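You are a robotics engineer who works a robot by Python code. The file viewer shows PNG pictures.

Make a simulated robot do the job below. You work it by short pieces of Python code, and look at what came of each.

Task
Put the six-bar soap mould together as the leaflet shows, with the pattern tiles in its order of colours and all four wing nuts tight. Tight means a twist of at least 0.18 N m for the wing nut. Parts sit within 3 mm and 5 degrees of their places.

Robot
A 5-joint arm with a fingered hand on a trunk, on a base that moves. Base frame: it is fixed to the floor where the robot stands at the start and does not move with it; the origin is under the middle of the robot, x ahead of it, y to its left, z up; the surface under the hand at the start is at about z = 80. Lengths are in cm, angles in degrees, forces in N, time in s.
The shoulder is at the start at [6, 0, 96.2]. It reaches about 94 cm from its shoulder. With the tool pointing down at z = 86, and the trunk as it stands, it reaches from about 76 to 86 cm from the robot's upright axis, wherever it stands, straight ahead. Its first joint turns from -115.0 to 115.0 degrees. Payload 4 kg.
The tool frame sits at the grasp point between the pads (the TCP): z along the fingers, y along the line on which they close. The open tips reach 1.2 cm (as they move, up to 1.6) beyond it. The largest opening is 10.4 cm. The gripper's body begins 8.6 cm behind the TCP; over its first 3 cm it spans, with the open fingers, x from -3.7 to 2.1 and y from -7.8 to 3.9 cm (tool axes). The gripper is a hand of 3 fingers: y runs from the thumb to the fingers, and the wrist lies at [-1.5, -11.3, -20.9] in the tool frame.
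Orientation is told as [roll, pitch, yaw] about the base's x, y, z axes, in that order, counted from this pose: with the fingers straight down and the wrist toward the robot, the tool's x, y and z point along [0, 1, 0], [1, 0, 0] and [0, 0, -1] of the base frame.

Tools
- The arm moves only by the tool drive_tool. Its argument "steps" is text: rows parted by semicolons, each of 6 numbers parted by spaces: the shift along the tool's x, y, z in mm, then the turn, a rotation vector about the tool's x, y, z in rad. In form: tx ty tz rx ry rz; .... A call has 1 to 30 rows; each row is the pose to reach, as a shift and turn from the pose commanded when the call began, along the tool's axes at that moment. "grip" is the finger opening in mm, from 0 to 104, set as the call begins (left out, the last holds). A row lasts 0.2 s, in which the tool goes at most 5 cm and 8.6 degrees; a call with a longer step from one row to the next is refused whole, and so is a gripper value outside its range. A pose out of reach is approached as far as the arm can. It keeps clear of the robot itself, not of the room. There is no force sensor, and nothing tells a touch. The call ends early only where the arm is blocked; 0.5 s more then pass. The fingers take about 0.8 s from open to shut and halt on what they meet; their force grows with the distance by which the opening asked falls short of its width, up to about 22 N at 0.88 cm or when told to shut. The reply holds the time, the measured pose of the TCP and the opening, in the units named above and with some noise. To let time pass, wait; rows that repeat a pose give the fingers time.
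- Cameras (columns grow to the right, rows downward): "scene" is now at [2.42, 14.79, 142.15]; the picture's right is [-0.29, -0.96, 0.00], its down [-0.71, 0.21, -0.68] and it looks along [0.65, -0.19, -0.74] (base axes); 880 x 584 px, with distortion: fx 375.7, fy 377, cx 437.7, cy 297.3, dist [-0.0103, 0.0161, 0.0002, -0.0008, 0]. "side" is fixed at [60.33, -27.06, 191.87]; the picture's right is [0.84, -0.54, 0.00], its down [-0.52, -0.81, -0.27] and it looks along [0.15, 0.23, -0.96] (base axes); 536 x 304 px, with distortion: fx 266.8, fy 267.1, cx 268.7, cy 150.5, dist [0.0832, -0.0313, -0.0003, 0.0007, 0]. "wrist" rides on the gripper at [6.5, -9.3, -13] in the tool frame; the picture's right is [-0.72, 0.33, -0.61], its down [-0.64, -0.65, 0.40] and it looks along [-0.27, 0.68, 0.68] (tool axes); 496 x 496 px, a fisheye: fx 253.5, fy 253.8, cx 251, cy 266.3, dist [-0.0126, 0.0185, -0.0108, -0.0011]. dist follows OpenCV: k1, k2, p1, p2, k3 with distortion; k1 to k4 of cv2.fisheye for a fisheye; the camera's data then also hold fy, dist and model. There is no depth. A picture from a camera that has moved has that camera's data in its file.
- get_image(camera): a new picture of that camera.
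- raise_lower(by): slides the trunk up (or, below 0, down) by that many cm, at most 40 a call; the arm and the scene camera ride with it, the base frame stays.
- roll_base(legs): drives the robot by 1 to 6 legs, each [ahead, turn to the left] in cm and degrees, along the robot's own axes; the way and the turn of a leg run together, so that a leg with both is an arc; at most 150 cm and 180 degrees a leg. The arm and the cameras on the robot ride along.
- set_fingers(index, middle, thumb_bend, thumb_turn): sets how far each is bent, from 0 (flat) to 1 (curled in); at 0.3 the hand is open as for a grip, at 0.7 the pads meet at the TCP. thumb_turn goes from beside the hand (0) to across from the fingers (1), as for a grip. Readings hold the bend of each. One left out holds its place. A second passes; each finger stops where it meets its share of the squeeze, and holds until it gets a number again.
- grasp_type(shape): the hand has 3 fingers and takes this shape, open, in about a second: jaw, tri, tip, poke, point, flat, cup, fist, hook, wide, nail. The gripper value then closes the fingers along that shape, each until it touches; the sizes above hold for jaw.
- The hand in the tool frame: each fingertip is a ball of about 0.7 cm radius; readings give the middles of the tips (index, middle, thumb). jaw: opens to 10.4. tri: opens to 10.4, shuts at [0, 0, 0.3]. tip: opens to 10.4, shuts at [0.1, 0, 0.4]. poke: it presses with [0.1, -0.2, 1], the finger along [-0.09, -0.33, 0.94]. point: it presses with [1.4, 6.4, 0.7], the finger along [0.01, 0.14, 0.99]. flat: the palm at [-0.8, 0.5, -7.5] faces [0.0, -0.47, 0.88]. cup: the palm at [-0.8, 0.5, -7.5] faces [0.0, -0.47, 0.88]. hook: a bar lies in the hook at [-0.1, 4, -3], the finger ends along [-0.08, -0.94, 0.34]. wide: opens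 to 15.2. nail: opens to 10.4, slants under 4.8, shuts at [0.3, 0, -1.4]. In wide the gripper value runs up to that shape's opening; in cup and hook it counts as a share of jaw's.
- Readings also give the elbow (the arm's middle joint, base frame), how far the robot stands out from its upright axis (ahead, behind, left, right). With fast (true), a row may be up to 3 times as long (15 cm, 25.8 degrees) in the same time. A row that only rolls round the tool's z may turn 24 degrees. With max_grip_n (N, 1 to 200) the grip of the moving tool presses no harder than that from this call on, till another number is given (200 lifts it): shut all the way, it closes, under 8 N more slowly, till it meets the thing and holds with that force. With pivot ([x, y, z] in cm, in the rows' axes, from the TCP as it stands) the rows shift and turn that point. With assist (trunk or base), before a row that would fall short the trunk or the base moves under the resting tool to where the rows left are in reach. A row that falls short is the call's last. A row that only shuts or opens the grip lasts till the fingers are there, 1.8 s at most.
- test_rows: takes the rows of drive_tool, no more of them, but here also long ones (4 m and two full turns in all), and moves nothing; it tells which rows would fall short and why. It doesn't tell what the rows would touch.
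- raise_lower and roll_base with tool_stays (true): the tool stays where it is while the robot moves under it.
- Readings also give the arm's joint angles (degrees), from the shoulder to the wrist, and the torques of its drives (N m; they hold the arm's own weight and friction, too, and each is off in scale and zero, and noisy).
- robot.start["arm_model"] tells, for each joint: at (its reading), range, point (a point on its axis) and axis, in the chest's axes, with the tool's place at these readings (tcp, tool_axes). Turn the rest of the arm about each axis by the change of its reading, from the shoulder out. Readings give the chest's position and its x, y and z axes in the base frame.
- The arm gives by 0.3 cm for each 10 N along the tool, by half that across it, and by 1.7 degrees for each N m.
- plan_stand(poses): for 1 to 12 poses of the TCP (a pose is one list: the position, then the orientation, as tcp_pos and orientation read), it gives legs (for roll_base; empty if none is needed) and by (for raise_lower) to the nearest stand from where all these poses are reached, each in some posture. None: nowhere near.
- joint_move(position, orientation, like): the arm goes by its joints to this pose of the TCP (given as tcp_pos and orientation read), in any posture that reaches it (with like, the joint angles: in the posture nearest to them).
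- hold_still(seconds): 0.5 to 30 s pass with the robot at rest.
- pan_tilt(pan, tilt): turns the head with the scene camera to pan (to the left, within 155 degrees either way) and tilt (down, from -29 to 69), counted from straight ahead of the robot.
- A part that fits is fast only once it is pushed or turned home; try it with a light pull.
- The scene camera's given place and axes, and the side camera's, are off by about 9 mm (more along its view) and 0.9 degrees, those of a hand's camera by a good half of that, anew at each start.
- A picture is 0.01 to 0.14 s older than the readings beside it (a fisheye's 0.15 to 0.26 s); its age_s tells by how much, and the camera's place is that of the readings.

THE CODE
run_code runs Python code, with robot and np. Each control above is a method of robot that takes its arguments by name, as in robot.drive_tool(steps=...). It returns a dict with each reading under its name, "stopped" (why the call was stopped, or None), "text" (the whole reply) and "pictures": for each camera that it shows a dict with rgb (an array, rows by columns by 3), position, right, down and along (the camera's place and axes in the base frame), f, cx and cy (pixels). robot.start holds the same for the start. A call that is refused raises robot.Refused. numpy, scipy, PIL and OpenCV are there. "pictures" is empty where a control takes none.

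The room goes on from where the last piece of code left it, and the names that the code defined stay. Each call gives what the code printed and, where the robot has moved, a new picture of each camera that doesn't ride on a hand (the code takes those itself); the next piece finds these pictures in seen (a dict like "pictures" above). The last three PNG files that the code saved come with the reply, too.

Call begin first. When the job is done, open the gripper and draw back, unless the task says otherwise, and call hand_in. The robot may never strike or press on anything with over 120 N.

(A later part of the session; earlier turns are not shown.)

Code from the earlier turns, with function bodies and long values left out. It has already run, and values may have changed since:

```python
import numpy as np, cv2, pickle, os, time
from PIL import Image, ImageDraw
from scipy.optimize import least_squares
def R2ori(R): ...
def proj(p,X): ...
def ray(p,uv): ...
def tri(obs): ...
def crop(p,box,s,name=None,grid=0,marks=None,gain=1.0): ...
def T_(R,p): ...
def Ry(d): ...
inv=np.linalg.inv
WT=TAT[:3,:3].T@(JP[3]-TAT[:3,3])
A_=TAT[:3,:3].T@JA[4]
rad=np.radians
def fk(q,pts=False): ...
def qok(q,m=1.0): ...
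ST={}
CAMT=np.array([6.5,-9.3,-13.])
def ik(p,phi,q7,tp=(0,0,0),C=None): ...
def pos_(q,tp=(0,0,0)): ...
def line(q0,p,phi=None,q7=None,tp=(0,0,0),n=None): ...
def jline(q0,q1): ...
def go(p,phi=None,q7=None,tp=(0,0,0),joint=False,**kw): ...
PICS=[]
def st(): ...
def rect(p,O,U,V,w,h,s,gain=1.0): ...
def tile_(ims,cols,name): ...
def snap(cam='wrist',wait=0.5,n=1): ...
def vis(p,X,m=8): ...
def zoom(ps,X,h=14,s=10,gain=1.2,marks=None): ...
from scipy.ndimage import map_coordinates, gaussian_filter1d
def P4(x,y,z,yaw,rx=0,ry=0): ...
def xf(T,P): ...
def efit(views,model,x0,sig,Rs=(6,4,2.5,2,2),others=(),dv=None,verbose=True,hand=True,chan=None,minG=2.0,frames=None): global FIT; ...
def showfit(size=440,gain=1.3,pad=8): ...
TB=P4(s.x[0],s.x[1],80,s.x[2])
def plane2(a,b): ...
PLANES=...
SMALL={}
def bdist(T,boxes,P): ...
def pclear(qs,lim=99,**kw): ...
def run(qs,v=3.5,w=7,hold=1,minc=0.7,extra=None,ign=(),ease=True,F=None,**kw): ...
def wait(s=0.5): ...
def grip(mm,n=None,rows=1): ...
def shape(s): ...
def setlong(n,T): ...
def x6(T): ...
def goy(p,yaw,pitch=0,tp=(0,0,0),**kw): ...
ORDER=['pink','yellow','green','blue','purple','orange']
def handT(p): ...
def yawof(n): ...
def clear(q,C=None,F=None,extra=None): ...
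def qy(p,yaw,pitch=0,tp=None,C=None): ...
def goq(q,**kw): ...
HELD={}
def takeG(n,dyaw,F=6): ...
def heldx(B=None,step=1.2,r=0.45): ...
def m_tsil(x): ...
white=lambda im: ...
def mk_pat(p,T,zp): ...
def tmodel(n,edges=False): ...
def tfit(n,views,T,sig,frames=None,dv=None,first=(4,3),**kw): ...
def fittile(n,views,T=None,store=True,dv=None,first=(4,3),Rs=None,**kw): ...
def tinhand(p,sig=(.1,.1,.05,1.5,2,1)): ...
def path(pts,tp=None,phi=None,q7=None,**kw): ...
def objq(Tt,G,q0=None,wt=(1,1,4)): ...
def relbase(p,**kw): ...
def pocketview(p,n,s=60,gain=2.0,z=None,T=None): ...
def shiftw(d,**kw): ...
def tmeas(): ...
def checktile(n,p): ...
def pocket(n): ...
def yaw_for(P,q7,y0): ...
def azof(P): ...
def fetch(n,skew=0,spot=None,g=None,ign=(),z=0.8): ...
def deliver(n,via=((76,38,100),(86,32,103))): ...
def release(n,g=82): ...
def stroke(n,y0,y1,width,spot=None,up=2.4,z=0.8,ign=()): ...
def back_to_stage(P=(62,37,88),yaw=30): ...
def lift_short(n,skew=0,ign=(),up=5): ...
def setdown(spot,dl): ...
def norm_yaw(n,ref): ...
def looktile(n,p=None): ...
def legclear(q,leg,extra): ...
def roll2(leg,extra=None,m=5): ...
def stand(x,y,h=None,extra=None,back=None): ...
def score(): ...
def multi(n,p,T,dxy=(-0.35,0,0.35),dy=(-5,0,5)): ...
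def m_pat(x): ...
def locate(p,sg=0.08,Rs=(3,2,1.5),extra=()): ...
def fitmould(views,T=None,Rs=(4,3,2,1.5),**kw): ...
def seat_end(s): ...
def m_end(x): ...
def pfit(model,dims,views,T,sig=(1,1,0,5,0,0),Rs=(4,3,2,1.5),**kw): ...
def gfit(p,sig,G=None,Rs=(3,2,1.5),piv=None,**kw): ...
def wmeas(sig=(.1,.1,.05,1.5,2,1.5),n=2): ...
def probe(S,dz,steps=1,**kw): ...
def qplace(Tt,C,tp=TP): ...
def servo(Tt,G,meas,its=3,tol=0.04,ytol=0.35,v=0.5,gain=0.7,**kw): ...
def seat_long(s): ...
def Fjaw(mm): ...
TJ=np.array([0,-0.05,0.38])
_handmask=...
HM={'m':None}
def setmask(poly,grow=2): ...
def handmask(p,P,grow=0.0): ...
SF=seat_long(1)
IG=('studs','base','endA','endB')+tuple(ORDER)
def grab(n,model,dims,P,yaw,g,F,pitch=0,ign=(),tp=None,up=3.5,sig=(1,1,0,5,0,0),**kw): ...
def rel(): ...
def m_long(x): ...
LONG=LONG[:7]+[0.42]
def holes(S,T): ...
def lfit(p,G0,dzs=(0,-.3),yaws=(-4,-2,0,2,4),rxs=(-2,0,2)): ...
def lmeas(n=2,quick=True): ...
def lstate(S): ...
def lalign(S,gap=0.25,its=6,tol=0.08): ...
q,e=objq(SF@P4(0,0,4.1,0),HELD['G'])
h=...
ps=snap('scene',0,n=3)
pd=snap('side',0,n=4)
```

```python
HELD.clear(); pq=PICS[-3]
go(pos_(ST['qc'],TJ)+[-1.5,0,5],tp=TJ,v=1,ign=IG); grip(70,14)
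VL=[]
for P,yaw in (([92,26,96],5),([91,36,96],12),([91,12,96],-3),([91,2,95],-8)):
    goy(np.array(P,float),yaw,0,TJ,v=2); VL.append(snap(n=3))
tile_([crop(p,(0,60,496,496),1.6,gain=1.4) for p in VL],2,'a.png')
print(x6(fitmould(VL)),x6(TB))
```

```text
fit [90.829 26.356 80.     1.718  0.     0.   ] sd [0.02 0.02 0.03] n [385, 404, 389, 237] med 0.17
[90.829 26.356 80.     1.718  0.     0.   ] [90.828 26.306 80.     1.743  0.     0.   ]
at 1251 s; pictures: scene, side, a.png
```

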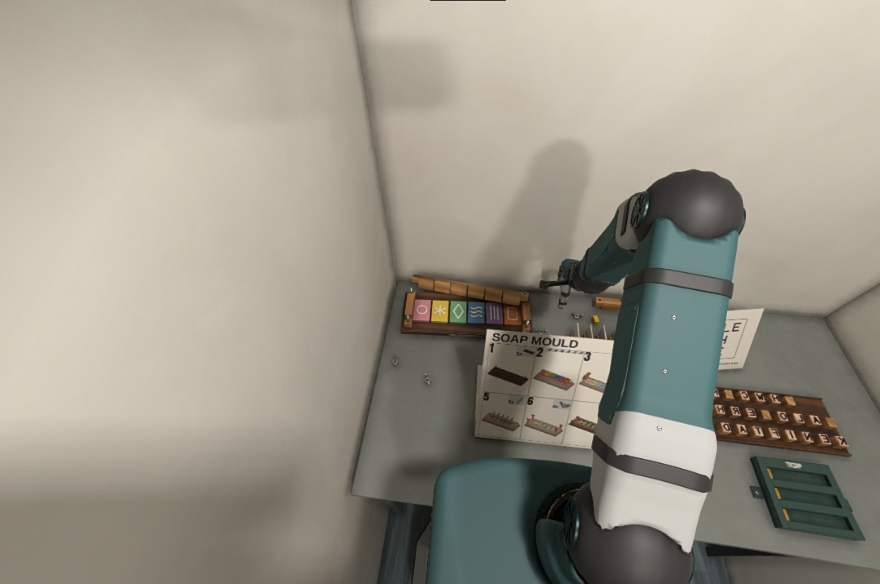

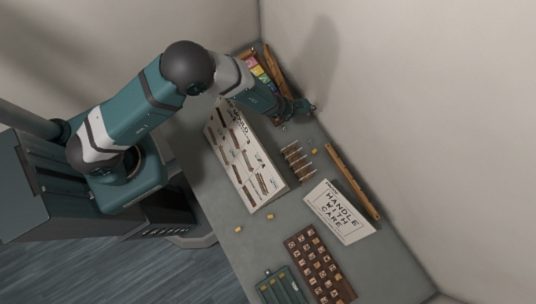

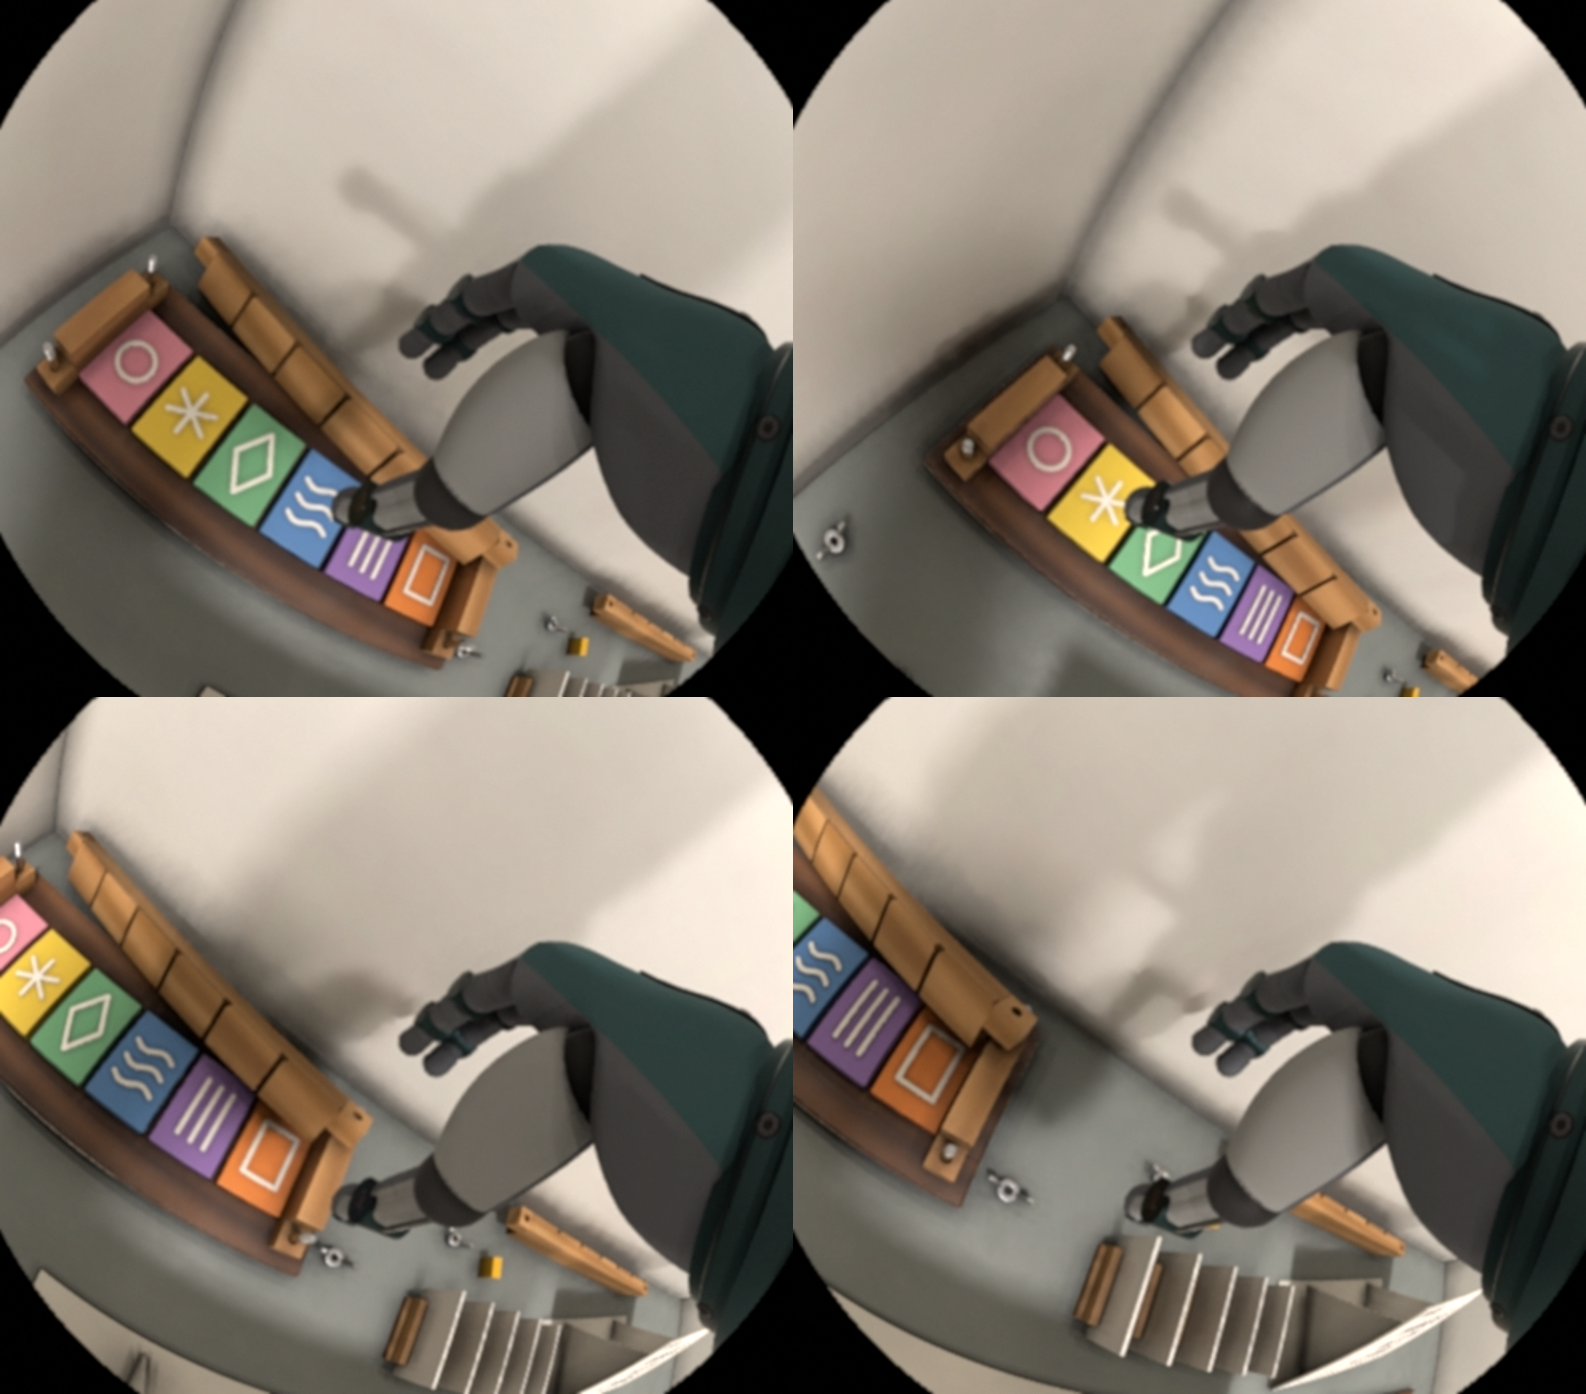

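```python
RL=[locate(p) for p in VL]
cv=lambda k,x,y:((x-793*(k%2))/1.6-.5,(y-697*(k//2))/1.6+60-.5)
A,e1=tri([(RL[2],cv(2,357,1114)),(RL[3],cv(3,1017,1013)),(RL[0],cv(0,509,544))]); Bp,e2=tri([(RL[0],cv(0,207,240)),(RL[1],cv(1,1111,320)),(RL[2],cv(2,80,833))]); print(A,e1,Bp,e2,np.linalg.norm(A-Bp))
ey=(Bp-A)/np.linalg.norm(Bp-A); ex_=np.cross(ey,[0,0,1]); ex_/=np.linalg.norm(ex_); Rw=np.c_[ex_,ey,np.cross(ex_,ey)]
best=None
oth=[SMALL[k] for k in('endA','endB','base')]
for ry in (15,25,35,45):
    R=Rw@Ry(ry); T=T_(R,A-R@np.array([0,-16.76,3.5]))
    T=pfit(m_long,LONG,RL,T,sig=(.5,.5,.5,2,2,10),Rs=(6,4,3,2,1.5),others=oth,verbose=False); s=sum(float((w[ok]*np.exp(-e**2/0.5)).sum()) for e,(ok,uv,n,w) in zip(FIT['es'],FIT['M'])); print(ry,x6(T),s)
    if best is None or s>best[0]: best=(s,T)
TLa=pfit(m_long,LONG,RL,best[1],sig=(.5,.5,.5,2,2,10),Rs=(2,1.5),others=oth); setlong('longA',TLa)
tile_(showfit(750,gain=1.5),2,'a.png')
L=inv(TB)@TLa; print(x6(L))
for nm,pt in dict(Lbody=[[s,15.67,0] for s in(-1,1)],Ltop=[[s,17.86,3.5] for s in(-1,1)],Ltab=[[s,17.86,1.72] for s in(-1,1)],mid0=[[s,0,0] for s in(-1,1)],midtop=[[s,0,3.5] for s in(-1,1)],Rbody=[[s,-15.67,0] for s in(-1,1)],Rtab=[[s,-17.86,1.72] for s in(-1,1)],Rtop=[[s,-17.86,3.5] for s in(-1,1)],Rhole=[[0,-16.76,1.72],[0,-16.76,3.5]]).items(): print(nm,xf(L,pt).round(2).tolist(),'world x',xf(TLa,pt)[:,0].round(2))
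print('stud in part',xf(inv(L),[[4.75,-16.75,7.0],[4.75,-16.75,6.0]]))
```

```text
[95.14  10.185 87.56 ] [1.16, 0.87, 0.38] [102.248  43.731  83.127] [0.66, 0.79, 1.19] 34.57572619130305
15 [ 97.069  26.344  82.425 -16.231  -7.907  27.869] 616.8940400210025
25 [ 97.068  26.344  82.426 -16.238  -7.912  27.894] 616.8210135303083
35 [ 97.067  26.344  82.426 -16.244  -7.915  27.914] 616.5656204165124
45 [ 97.066  26.344  82.426 -16.249  -7.918  27.943] 616.6583132665628
fit [ 97.068  26.344  82.426 -16.238  -7.912  27.896  35.72    2.03    3.5    31.35    1.72   33.53    0.31    0.35 ] sd [0.01 0.   0.01 0.06 0.05 0.23] n [206, 204, 269, 189] med 0.20
[  6.238  -0.151   2.426 -17.982  -7.912  27.896]
Lbody [[9.23, 15.2, 0.99], [10.91, 14.65, 0.05]] world x [ 99.59 101.29]
Ltop [[11.46, 17.26, 3.78], [13.14, 16.71, 2.85]] world x [101.75 103.45]
Ltab [[10.6, 17.28, 2.23], [12.28, 16.74, 1.29]] world x [100.89 102.59]
mid0 [[5.4, 0.12, 2.89], [7.08, -0.42, 1.96]] world x [96.22 97.92]
midtop [[7.09, 0.08, 5.96], [8.77, -0.47, 5.02]] world x [97.91 99.61]
Rbody [[1.57, -14.95, 4.8], [3.25, -15.5, 3.86]] world x [92.85 94.54]
Rtab [[1.86, -17.08, 6.57], [3.54, -17.63, 5.64]] world x [93.21 94.91]
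Rtop [[2.72, -17.1, 8.13], [4.4, -17.65, 7.19]] world x [94.07 95.77]
Rhole [[2.97, -16.3, 5.97], [3.83, -16.32, 7.53]] world x [94.29 95.15]
stud in part [[  1.138 -16.888   3.487]
 [  1.605 -16.766   2.611]]
at 1251 s; pictures: a.png
```

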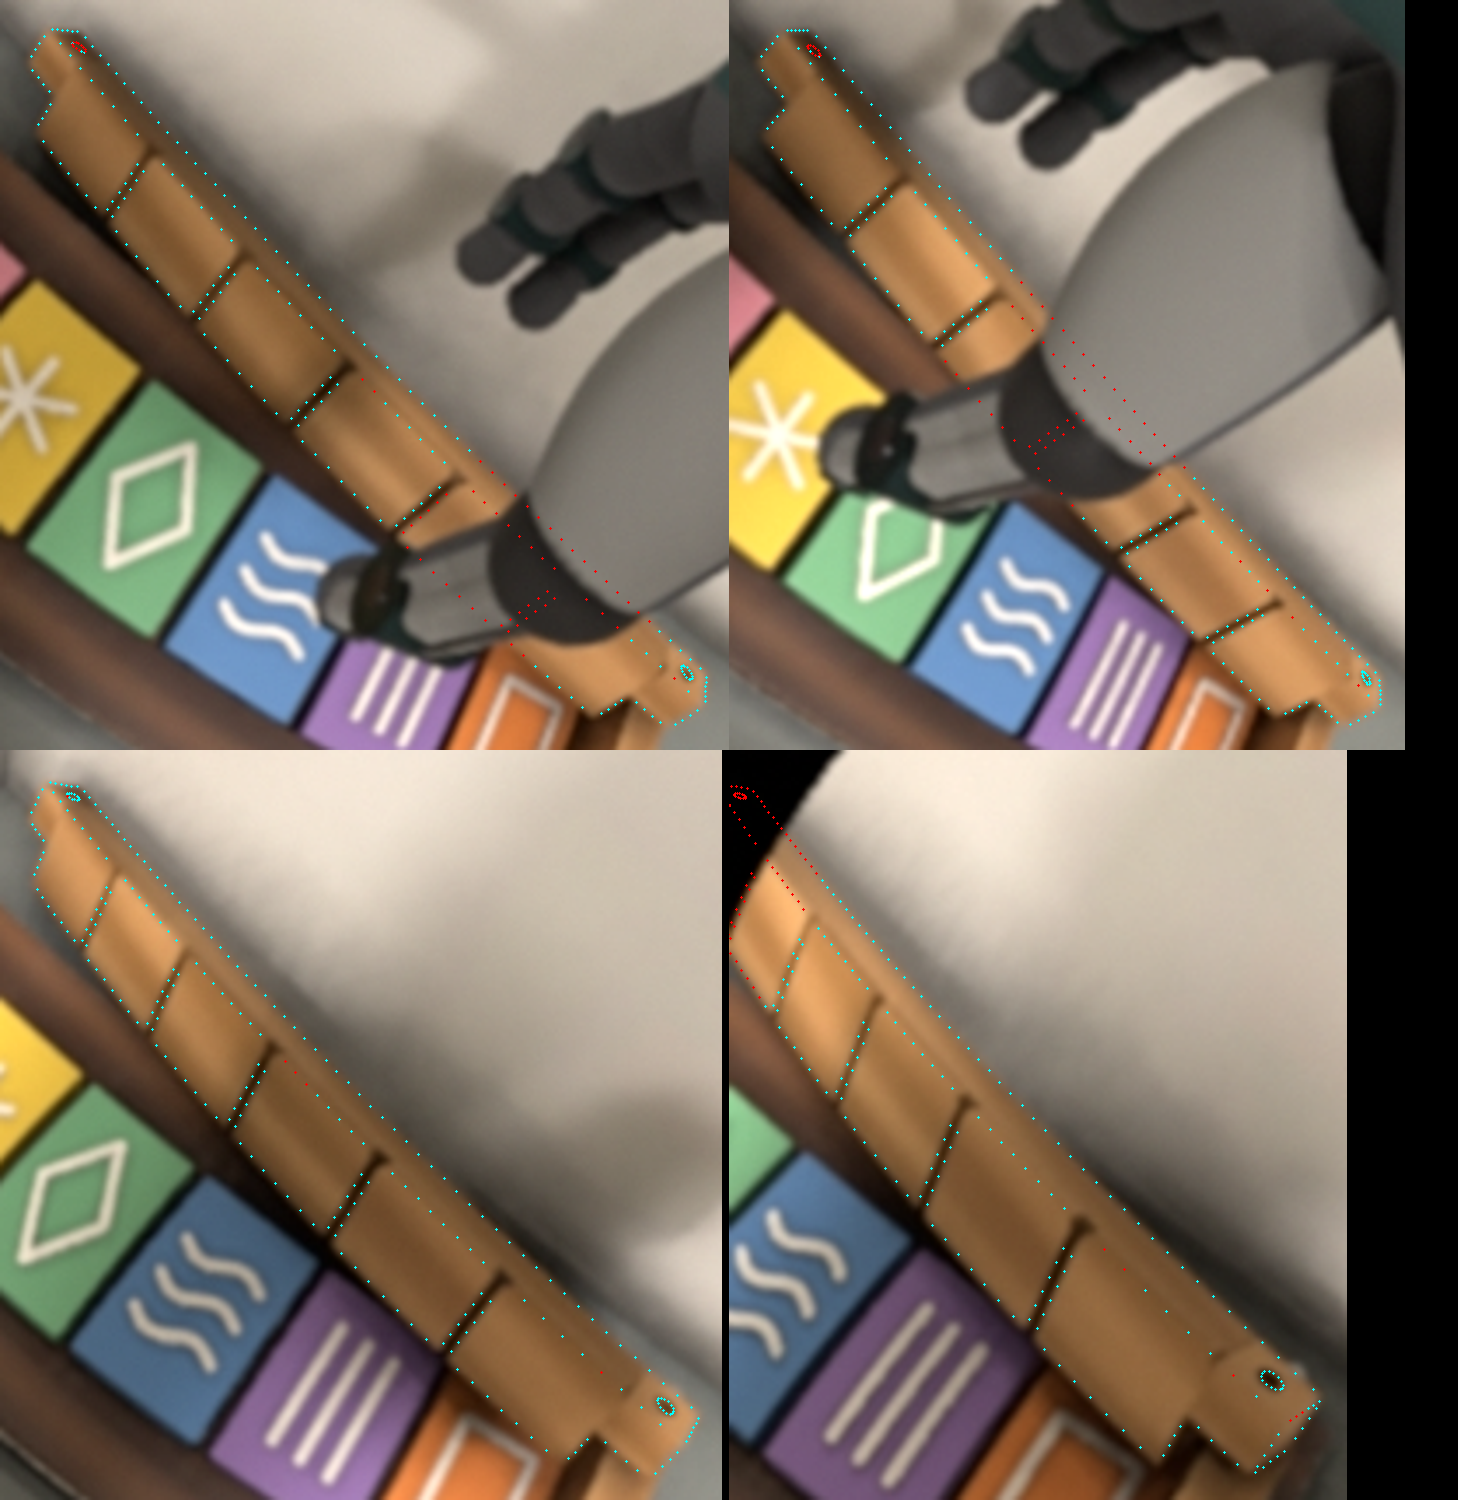

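```python
def darkline(p,xy,zs=np.arange(86,102,1.0)):
    out=[]
    g=cv2.GaussianBlur(p['rgb'].astype(np.float32).mean(2),(0,0),1.0)
    for z in zs:
        X=np.r_[xy,z]
        if not vis(p,X,14): continue
        uv=proj(p,X)[0]; t=proj(p,X+[0,0,.1])[0]-uv; t/=np.linalg.norm(t); n=np.array([-t[1],t[0]]); s=np.arange(-14,14.01,.25)
        XY=uv+s[:,None]*n; pr=map_coordinates(g,[XY[:,1],XY[:,0]],order=1); j=pr.argmin()
        if 8<j<len(s)-8 and pr.min()>50: out.append(XY[j])
    return out
cand=[p for p in PICS if p['cam']=='wrist' and p['t']>960 and vis(p,[103.4,50,92],14) and not _handmask(p,np.array([[103.4,50,92.]]))[0]]
sel=[];
for p in cand:
    if all(np.linalg.norm(p['position'][:2]-s['position'][:2])>3 for s in sel) and p['position'][0]>70: sel.append(p)
A=[];b=[]
for p in sel:
    for uv in darkline(p,[103.4,50]):
        d=ray(p,uv)[0]; n=np.array([-d[1],d[0]]); n/=np.linalg.norm(n); D=np.linalg.norm(p['position'][:2]-[103.4,50]); A.append(n/D); b.append(n@p['position'][:2]/D)
A=np.array(A);b=np.array(b); s=least_squares(lambda x:(A@x-b)*253,[103,50],loss='soft_l1'); print(len(sel),len(b),s.x,np.median(np.abs(s.fun)),[p['position'][:2].round(0).tolist() for p in sel])
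tile_(zoom(sel[:6],[s.x[0],s.x[1],86],h=45,s=4,marks=[[s.x[0],s.x[1],z] for z in (80,83,86,89,92)]),3,'a.png')
```

```text
7 97 [103.283  49.876] 0.33450557156978517 [[81.0, 45.0], [79.0, 39.0], [77.0, 34.0], [82.0, 11.0], [80.0, 15.0], [80.0, 5.0], [85.0, 31.0]]
at 1251 s; pictures: a.png
```

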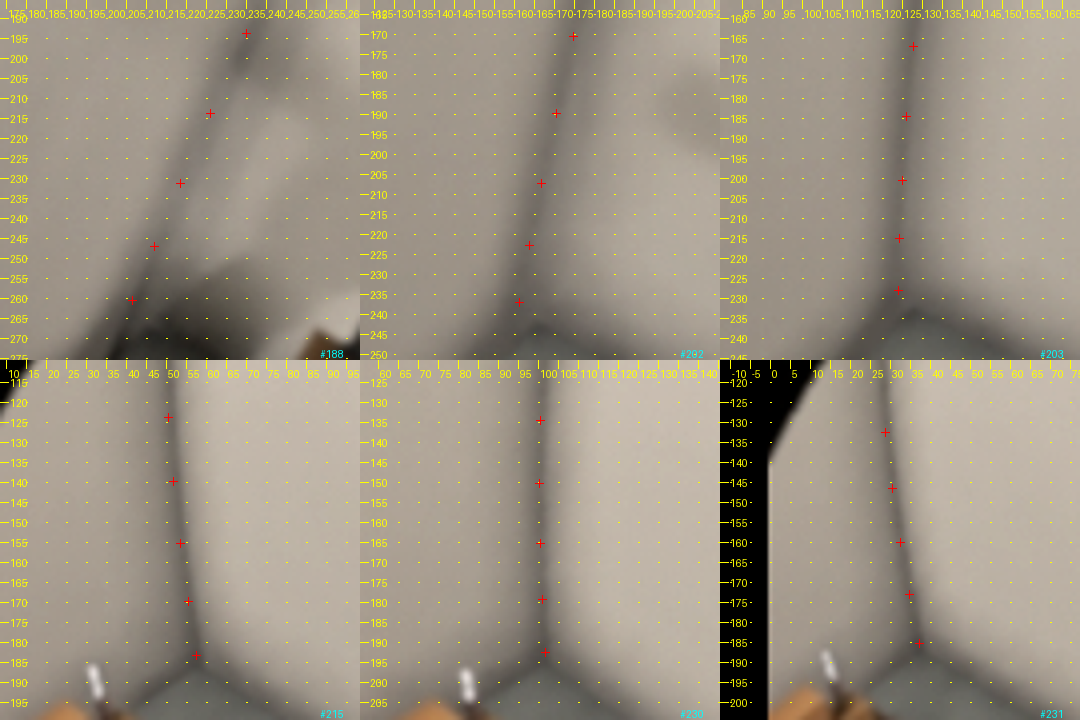

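```python
PLANES['back']=plane2([103.45,48],[102.55,-8]); PLANES['left']=plane2([43,50.7],[102,49.7])
P=pos_(ST['qc'],TJ); go([P[0]-3,P[1],116],tp=TJ,v=3)
cam=np.array(snap('scene',0)['position']); best=None
for az in range(-10,31,5):
  for r_ in (42,48):
    for phi in (100,115,130,145):
      for q7 in range(-120,121,10):
        P=xf(ST['C0'],[6+r_*np.cos(rad(az)),r_*np.sin(rad(az)),0])[0]; P[2]=128; q=ik(P,phi,q7)
        if not qok(q,3): continue
        T=ST['C0']@fk(q); d=xf(T,[0,0,-4])[0]-cam; D=np.linalg.norm(d); c=(d/D)@T[:3,0]
        sc=abs(c)-D*0.002
        if c>0 and (best is None or sc>best[0]) and min(clear(q).values())>3: best=(sc,q,c,D)
print(best); goq(best[1])
def sideview(x=0,s=22):
    p=snap('scene',n=3); T=ST['T']; im=Image.fromarray(rect(p,xf(T,[x,9,-12])[0],-T[:3,1],T[:3,2],18,15,s,1.5)); d=ImageDraw.Draw(im)
    for y in range(-8,9):
        d.text(((9-y)*s-4,0),str(y),fill=(255,255,0))
        for z in range(-11,3): d.point([(9-y)*s,(z+12)*s],fill=(255,255,0))
    for f in ST['F']: X,Y=(9-f[1])*s,(f[2]+12)*s; d.ellipse([X-.7*s,Y-.7*s,X+.7*s,Y+.7*s],outline=(255,0,0))
    return im
ims=[]
for g in (104,60,34,15): grip(g); ims.append(sideview(-0.3))
grip(104); shape('tip')
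for g in (104,60,34,15): grip(g); ims.append(sideview(0.3))
grip(104); tile_(ims,4,'a.png')
```

```text
(np.float64(0.27235076770582695), array([-34.215,  -5.025, 143.218, -23.193, -90.   ]), np.float64(0.3955547701793979), np.float64(61.602001236785476))
at 1291 s; pictures: scene, side, a.png
```

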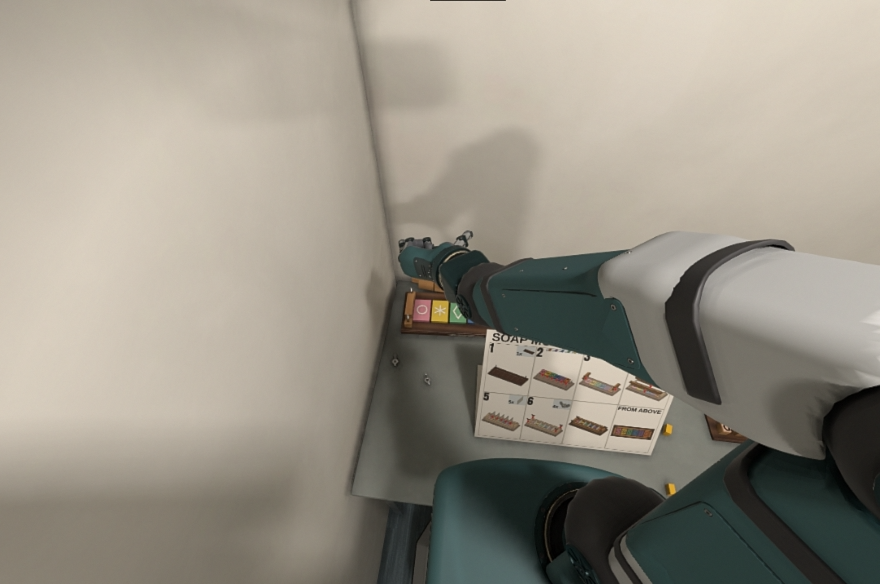

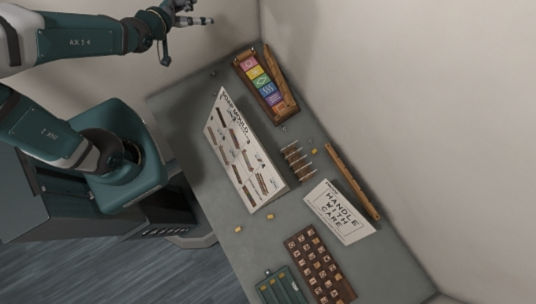

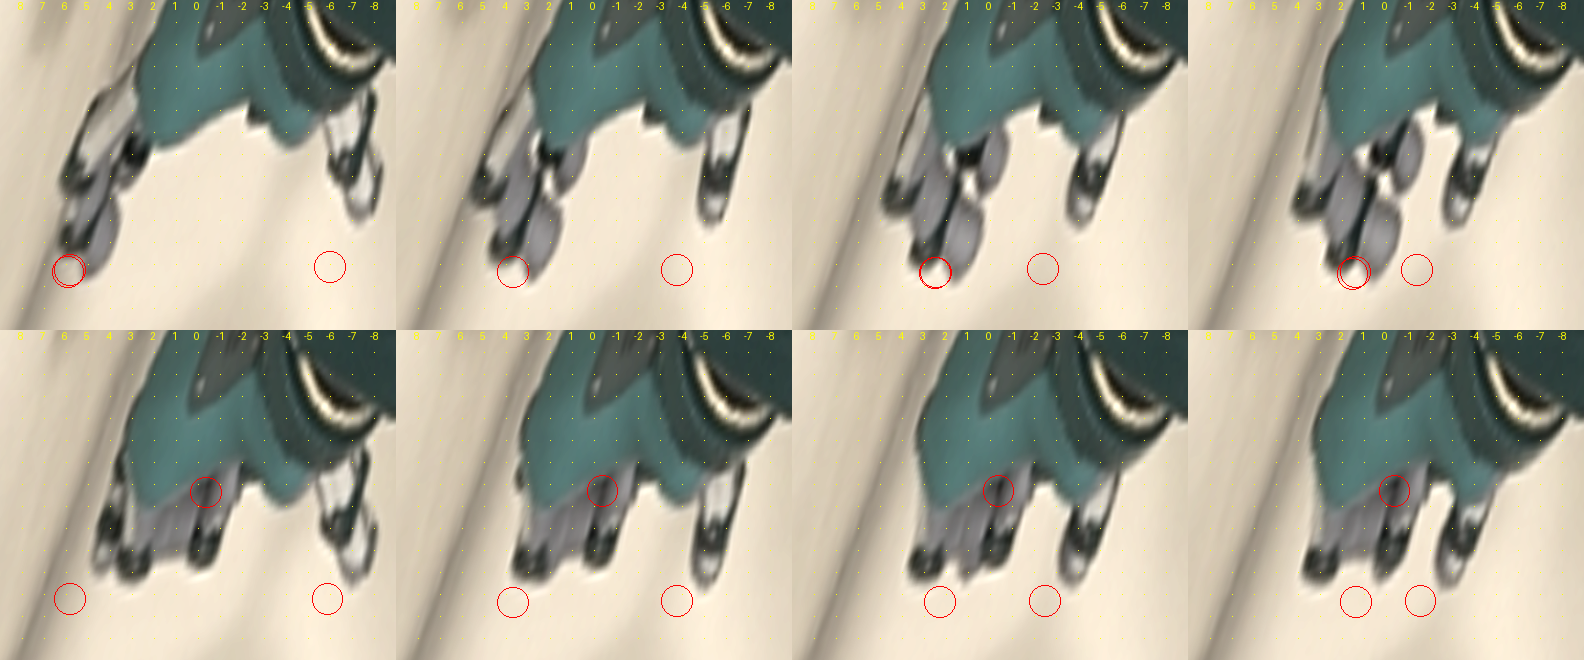

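```python
def hand_spheres(F=None):
    F=ST['F'] if F is None else F
    S=[(WT,4.5)]+[(WT+A_*d,r) for d,r in ((3,4.3),(5.5,4.2),(8,3.8),(10.5,3.3))]+[(np.array([-0.8,-4.6,-10.]),3.0),(np.array([-0.8,-1.8,-9.]),2.8),(np.array([-0.6,1.0,-7.6]),2.5),(CAMT+[0.3,-0.8,-0.8],1.9),(np.array([4.3,-8,-14.5]),1.6),(np.array([2.2,-7,-15.]),1.6)]
    kn=[np.array([0.9,2.6,-5.8]),np.array([-1.3,2.6,-5.8]),np.array([0.6,-3.8,-8.])]
    for i in range(3):
        d=F[i]-kn[i]; L=np.linalg.norm(d); n=np.array([0,d[2],-d[1]])/L
        if i==0: h=np.sqrt(max(7.7**2-L*L,0.5))*0.42; mid=kn[i]+d*0.5+n*h
        elif i==1: h=np.sqrt(max(8.9**2-L*L,0.5))*0.42; mid=kn[i]+d*0.5+n*h
        else: h=np.sqrt(max(9.2**2-L*L,0.3))*0.42; mid=kn[i]+d*0.5-n*h
        if i==1 and F[1][2]<-4: S+=[(kn[i],1.2),(np.array([-1.25,3.1,-4]),1.1),(np.array([-1.2,3.2,-2.3]),1.0),(np.array([-1.1,1.5,-2.3]),0.95),(np.array([-1,0,-2.9]),0.9),(F[i],0.7)]; continue
        r0,r1=(1.2,1.0) if i<2 else (1.7,1.2)
        S+=[(kn[i],r0),((kn[i]+mid)/2,(r0+r1)/2),(mid,r1),(mid*.6+F[i]*.4,0.95),(mid*.25+F[i]*.75,0.8),(F[i],0.7)]
    return np.array([s[0] for s in S]),np.array([s[1] for s in S])
def Fjaw(mm):
    h=mm/20; return np.array([[0.6,0.7+h,0.38],[-1.1,0.7+h,0.38],[0,-0.8-h,0.3]])
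for g in (104,60,34,15):
    P_,r_=hand_spheres(Fjaw(g)); print(g,(P_[:,1]+r_).max().round(2),end='; ')
shape('jaw'); grip(70); print(ST['F'].ravel())
Pg=np.array([95.6,23.6,84.55])
for yaw in (-8,):
    q=qy(Pg,yaw,0,TJ); T=ST['C0']@fk(q); print(q,R2ori(T[:3,:3]))
    for g in (70,56,44): print(g,xf(inv(TLa)@T,Fjaw(g)).round(2).tolist(),pclear([q],lim=2,F=Fjaw(g)))
    qs=line(qy(Pg+[0,0,5],yaw,0,TJ),Pg,tp=TJ); print([pclear([k],lim=0.9,F=Fjaw(70)) for k in qs])
    for f,dirn in ((0,-1),(1,-1),(2,1)):
        for y in np.arange(0,7,0.05):
            X=xf(T,Fjaw(70)[f]+[0,dirn*y,0])
            if bdist(*SMALL['longA'],X)[0]<0.6: print('contact',f,'tool y',round(Fjaw(70)[f][1]+dirn*y,2),xf(inv(TLa),X)[0].round(2)); break
```

```text
104 7.28; 60 6.76; 34 6.18; 15 5.62; [ 0.44  3.59  0.41 -1.16  3.98  0.4   0.   -3.35  0.41]
[ -9.932  71.652  86.028 -16.843  22.237] [13.835  0.    -8.   ]
70 [[2.02, -2.34, 3.34], [2.41, -3.93, 2.87], [-5.31, -3.59, -0.82]] {'back': 0.8, 'base': 1.73, 'blue': 1.15, 'longA': 0.27}
56 [[1.4, -2.4, 3.01], [1.8, -3.98, 2.54], [-4.7, -3.54, -0.49]] {'back': 1.03, 'base': 1.66, 'blue': 1.15, 'longA': -0.32}
44 [[0.88, -2.44, 2.72], [1.28, -4.03, 2.25], [-4.18, -3.49, -0.2]] {'back': 1.27, 'base': 1.45, 'blue': 1.15, 'longA': -0.85}
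[{'back': 0.8}, {'back': 0.8}, {'back': 0.8}, {'back': 0.8, 'longA': 0.51}, {'back': 0.8, 'longA': 0.19}, {'back': 0.8, 'longA': 0.27}]
contact 0 tool y 3.7 [ 1.58 -2.38  3.1 ]
contact 1 tool y 3.25 [ 1.58 -4.    2.42]
contact 2 tool y -0.05 [-1.6  -3.26  1.21]
at 1295 s; pictures: scene, side
```

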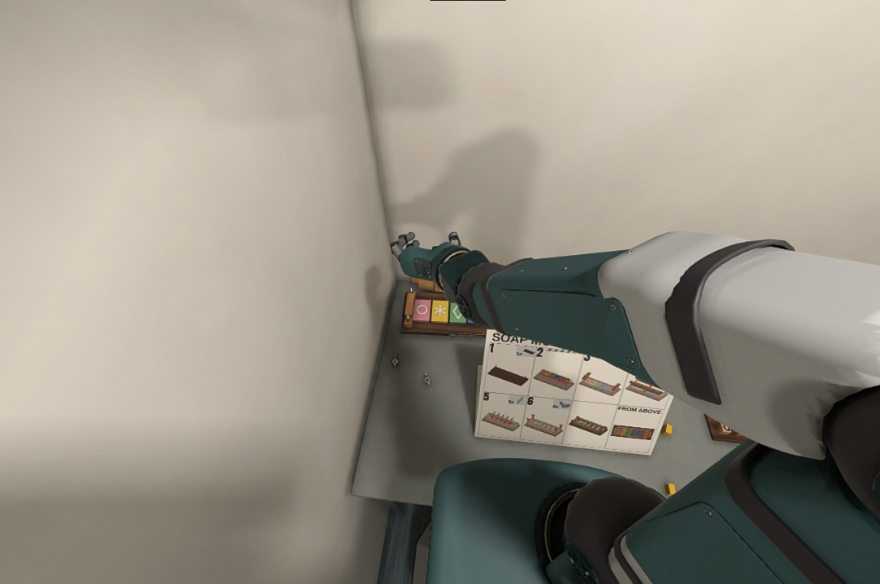

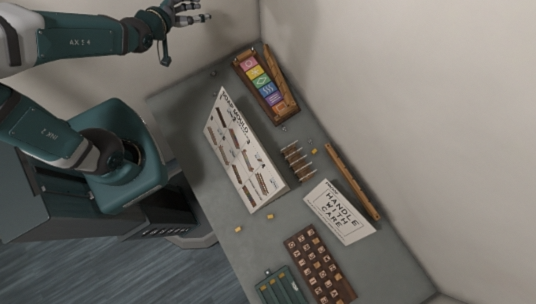

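```python
wait(0.6); print(ST['F'].ravel()); grip(104,rows=2); print(ST['F'].ravel()); grip(74,rows=2); print(ST['F'].ravel())
Pg=np.array([95.6,23.6,84.3]); q=qy(np.array([86,26,114.]),-8,0,TJ); print(pclear(jline(ST['qc'],q),lim=5)); goq(q)
goy(Pg+[-1,0,12],-8,0,TJ,v=2.5); goy(Pg+[0,0,3.2],-8,0,TJ,v=1.2,minc=0.5)
p=snap(n=2); r=locate(p); d=Pg+[0,0,3.2]-xf(handT(r),TJ)[0]; print(d)
shiftw(d+[0,0,-3.2],v=0.5,minc=0.4,ign=('longA',)); p=snap(n=2); r=locate(p); print(Pg-xf(handT(r),TJ)[0],xf(inv(TLa)@handT(r),ST['F']))
T=pfit(m_long,LONG,[r],TLa,sig=(.3,.3,.3,2,2,5)); tile_(showfit(1000,pad=25,gain=1.5),1,'a.png'); st()
```

```text
[ 0.58  4.23  0.46 -1.09  4.24  0.37  0.01 -4.34  0.31]
[ 0.77  5.81  0.31 -1.1   5.9   0.41  0.01 -5.91  0.18]
[ 0.63  4.11  0.38 -1.11  4.31  0.43 -0.03 -4.18  0.31]
{}
[ 0.012 -0.036 -0.078]
[-0.117  0.036  0.156] [[ 2.497 -2.33   3.112]
 [ 2.854 -3.993  2.619]
 [-5.154 -3.595 -1.174]]
fit [ 96.912  26.321  82.646 -16.814  -8.338  27.581  35.72    2.03    3.5    31.35    1.72   33.53    0.31    0.35 ] sd [0.03 0.01 0.04 0.16 0.14 0.33] n [161] med 0.22
t 1310.5 tcp [95.7, 23.42, 84.52] [13.8, 0.0, -8.2] gap 7.27 q [ -9.9  72.5  85.1 -16.7  22.4] phi 140.9 err [-0.05  0.06  0.06 -0.04 -0.03  0.16] base [27.82, 10.72, -0.2] cz 129.13
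at 1311 s; pictures: scene, side, a.png
```

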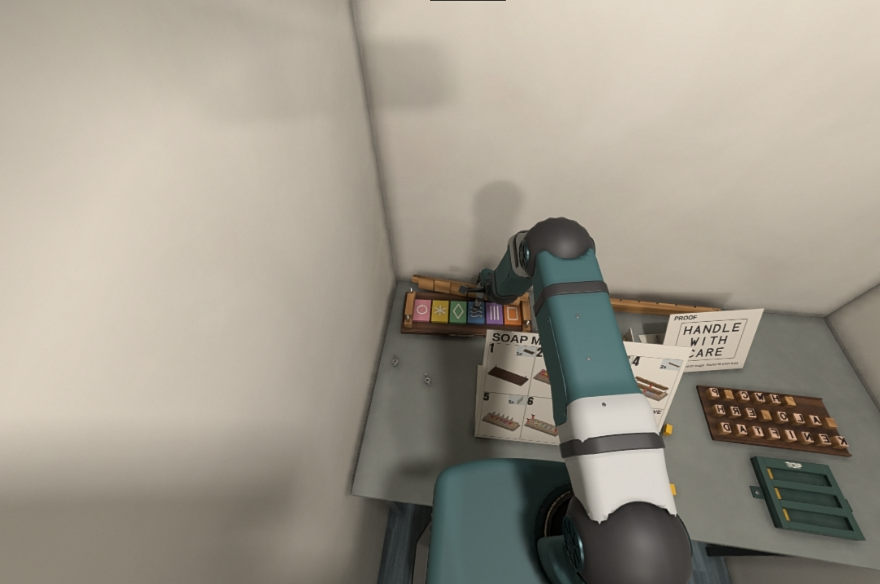

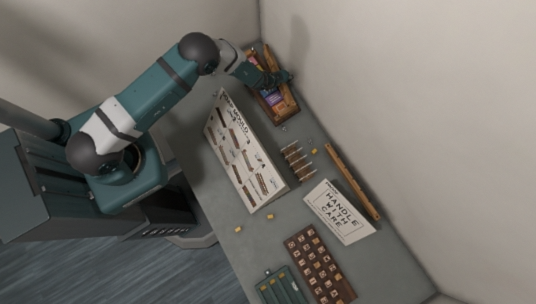

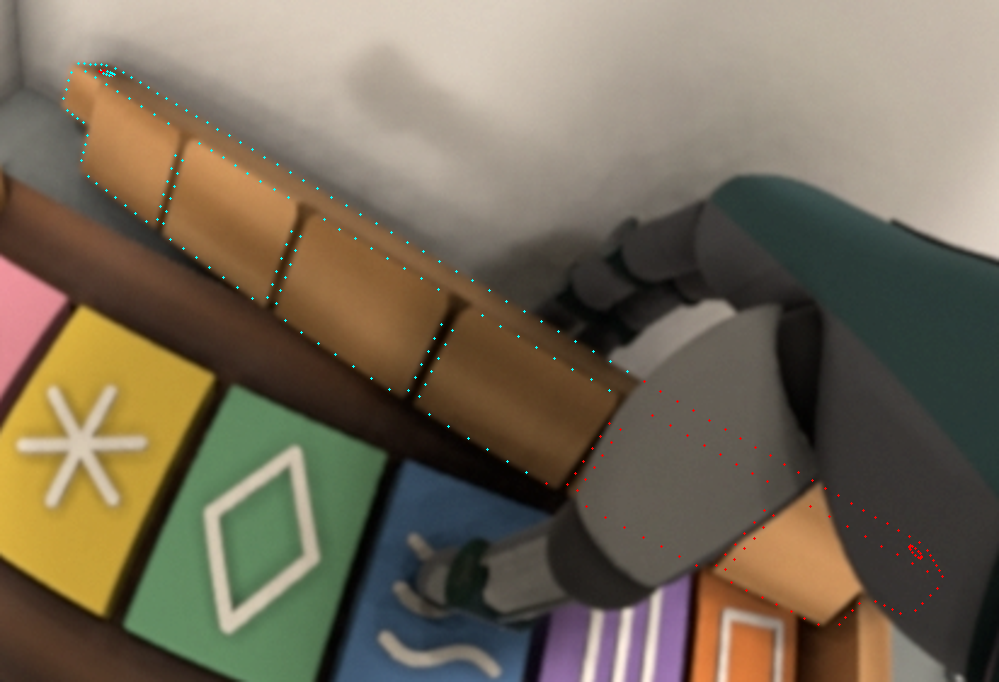

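```python
IG=('studs','base','endA','endB','longA')+tuple(ORDER)
grip(60,3,rows=2); shiftw([0.25,0,0.1],ign=IG,minc=0.3)
grip(0,3); wait(1.0); p1=snap(); print(ST['F'].ravel(),ST['r']['finger_gap'])
grip(0,12); wait(1.0); p2=snap(n=2); print(ST['F'].ravel(),ST['r']['finger_gap'])
tile_([crop(pp,(20,130,440,450),2,gain=1.5) for pp in (p1,p2)],2,'a.png')
```

```text
[ 0.56  3.11  0.42 -1.13  2.65  0.47 -0.03 -0.52  0.31] 2.0
[ 0.56  2.8   0.44 -1.05  2.45  0.42 -0.05 -0.5   0.3 ] 1.79
at 1319 s; pictures: scene, side, a.png
```

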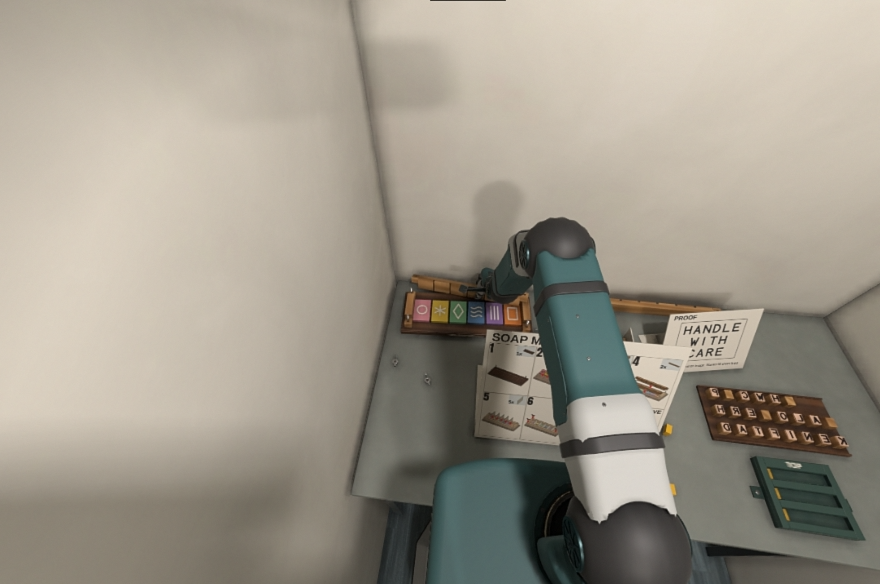

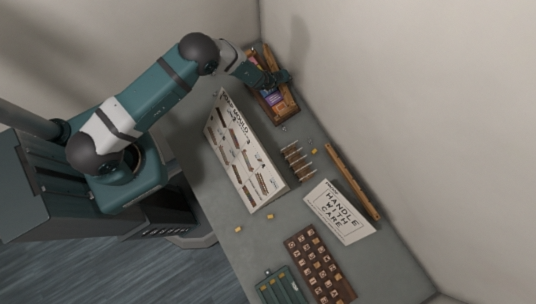

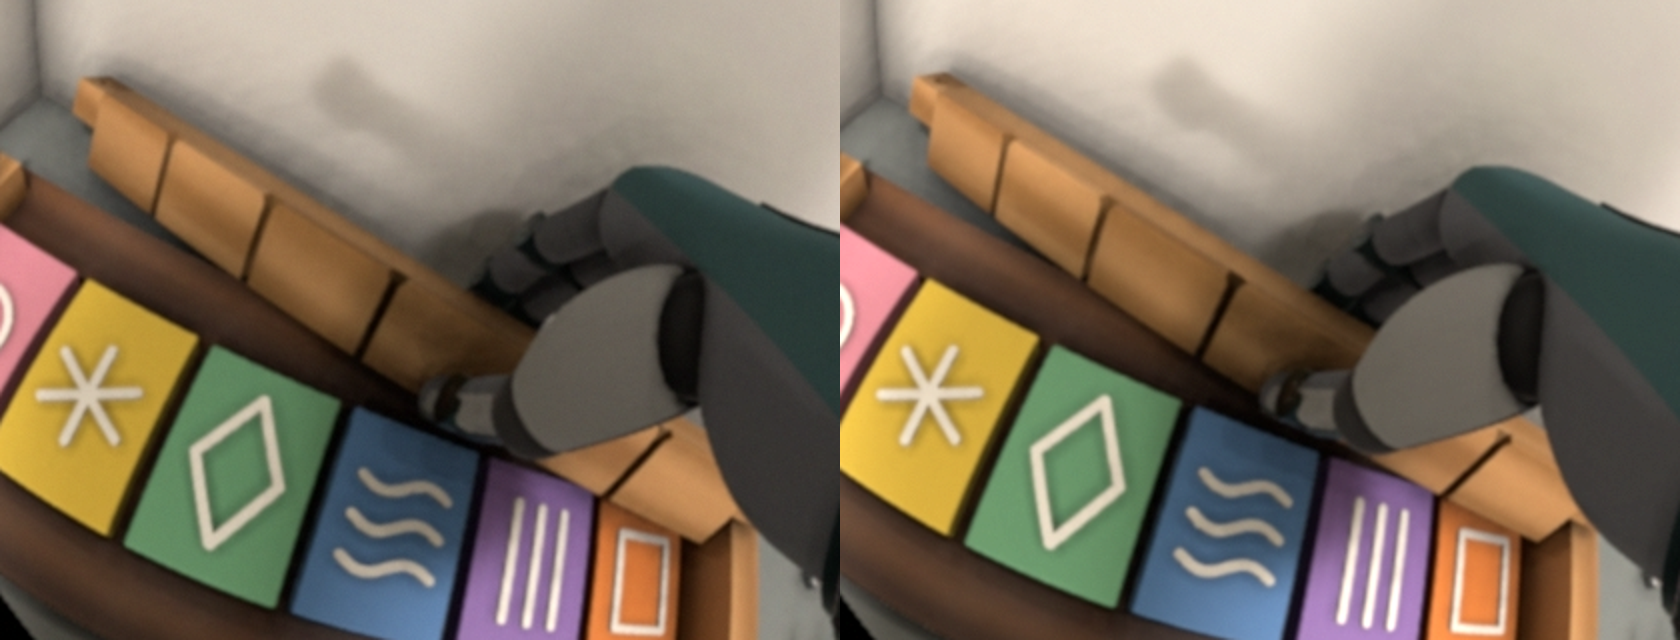

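```python
POLY_K=[(255,272),(262,258),(276,246),(288,236),(318,222),(335,212),(360,215),(440,245),(470,258),(496,270),(496,496),(446,470),(446,457),(432,448),(430,420),(400,398),(385,378),(376,355),(369,335),(336,346),(290,360),(270,352),(248,348),(229,338),(229,322),(240,316),(266,317),(275,305),(284,296)]
def wfit(p,T0,sig=(.5,.5,.5,3,3,8),starts=((0,0,0),),piv=(0,0,2)):
    best=None; Pv=T_(np.eye(3),piv)
    for ya,rx,ry in starts:
        T=pfit(m_long,LONG,[p],T0@Pv@P4(0,0,0,ya,rx,ry)@inv(Pv),sig=sig,Rs=(6,4,3,2),verbose=False); s=score()
        if best is None or s>best[0]: best=(s,T)
    T=pfit(m_long,LONG,[p],best[1],sig=sig,Rs=(2,1.5),verbose=False); return T,score(),len(FIT['es'][0])
setmask(POLY_K,2)
grip(0,18); wait(1.0); p=snap(n=2); r=locate(p)
T,s,n=wfit(r,TLa,starts=[(0,0,a) for a in (0,-7,-14)]); print(x6(inv(TB)@T),s,n,xf(inv(T)@handT(r),ST['F']).round(2).tolist()); ims=showfit(850,pad=20,gain=1.5)
G=inv(handT(r))@T; HELD.update(n='longA',G=G,G0=G,B=SMALL['longA'][1],model=(m_long,LONG),piv=xf(inv(G),[0,1.1,0.38])[0],p=p); del SMALL['longA']
shiftw([-0.15,0,1.0],v=0.2,ign=IG,minc=0.3); p=snap(n=2); r=locate(p)
T,s,n=wfit(r,handT(r)@G,starts=[(a,b,c) for a in(0,3) for b in(0,-3) for c in (0,-8)],piv=HELD['piv']); HELD['G']=inv(handT(r))@T; print(x6(inv(TB)@T),s,n,rel(),xf(inv(T)@handT(r),ST['F']).round(2).tolist())
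tile_(ims+showfit(850,pad=20,gain=1.5),2,'a.png')
```

```text
[  6.345  -0.124   2.489 -16.06   -6.404  18.346] 126.69255331810533 187 [[1.44, -2.52, 2.2], [1.42, -4.07, 1.68], [-1.46, -3.31, 1.07]]
[  6.198  -0.392   3.184 -16.784 -10.88   13.943] 125.87972646108624 185 [-0.01 -0.05 -0.08 -1.2  -4.23 -4.37] [[1.46, -2.49, 2.18], [1.47, -3.99, 1.59], [-1.52, -3.33, 1.28]]
at 1324 s; pictures: scene, side, a.png
```

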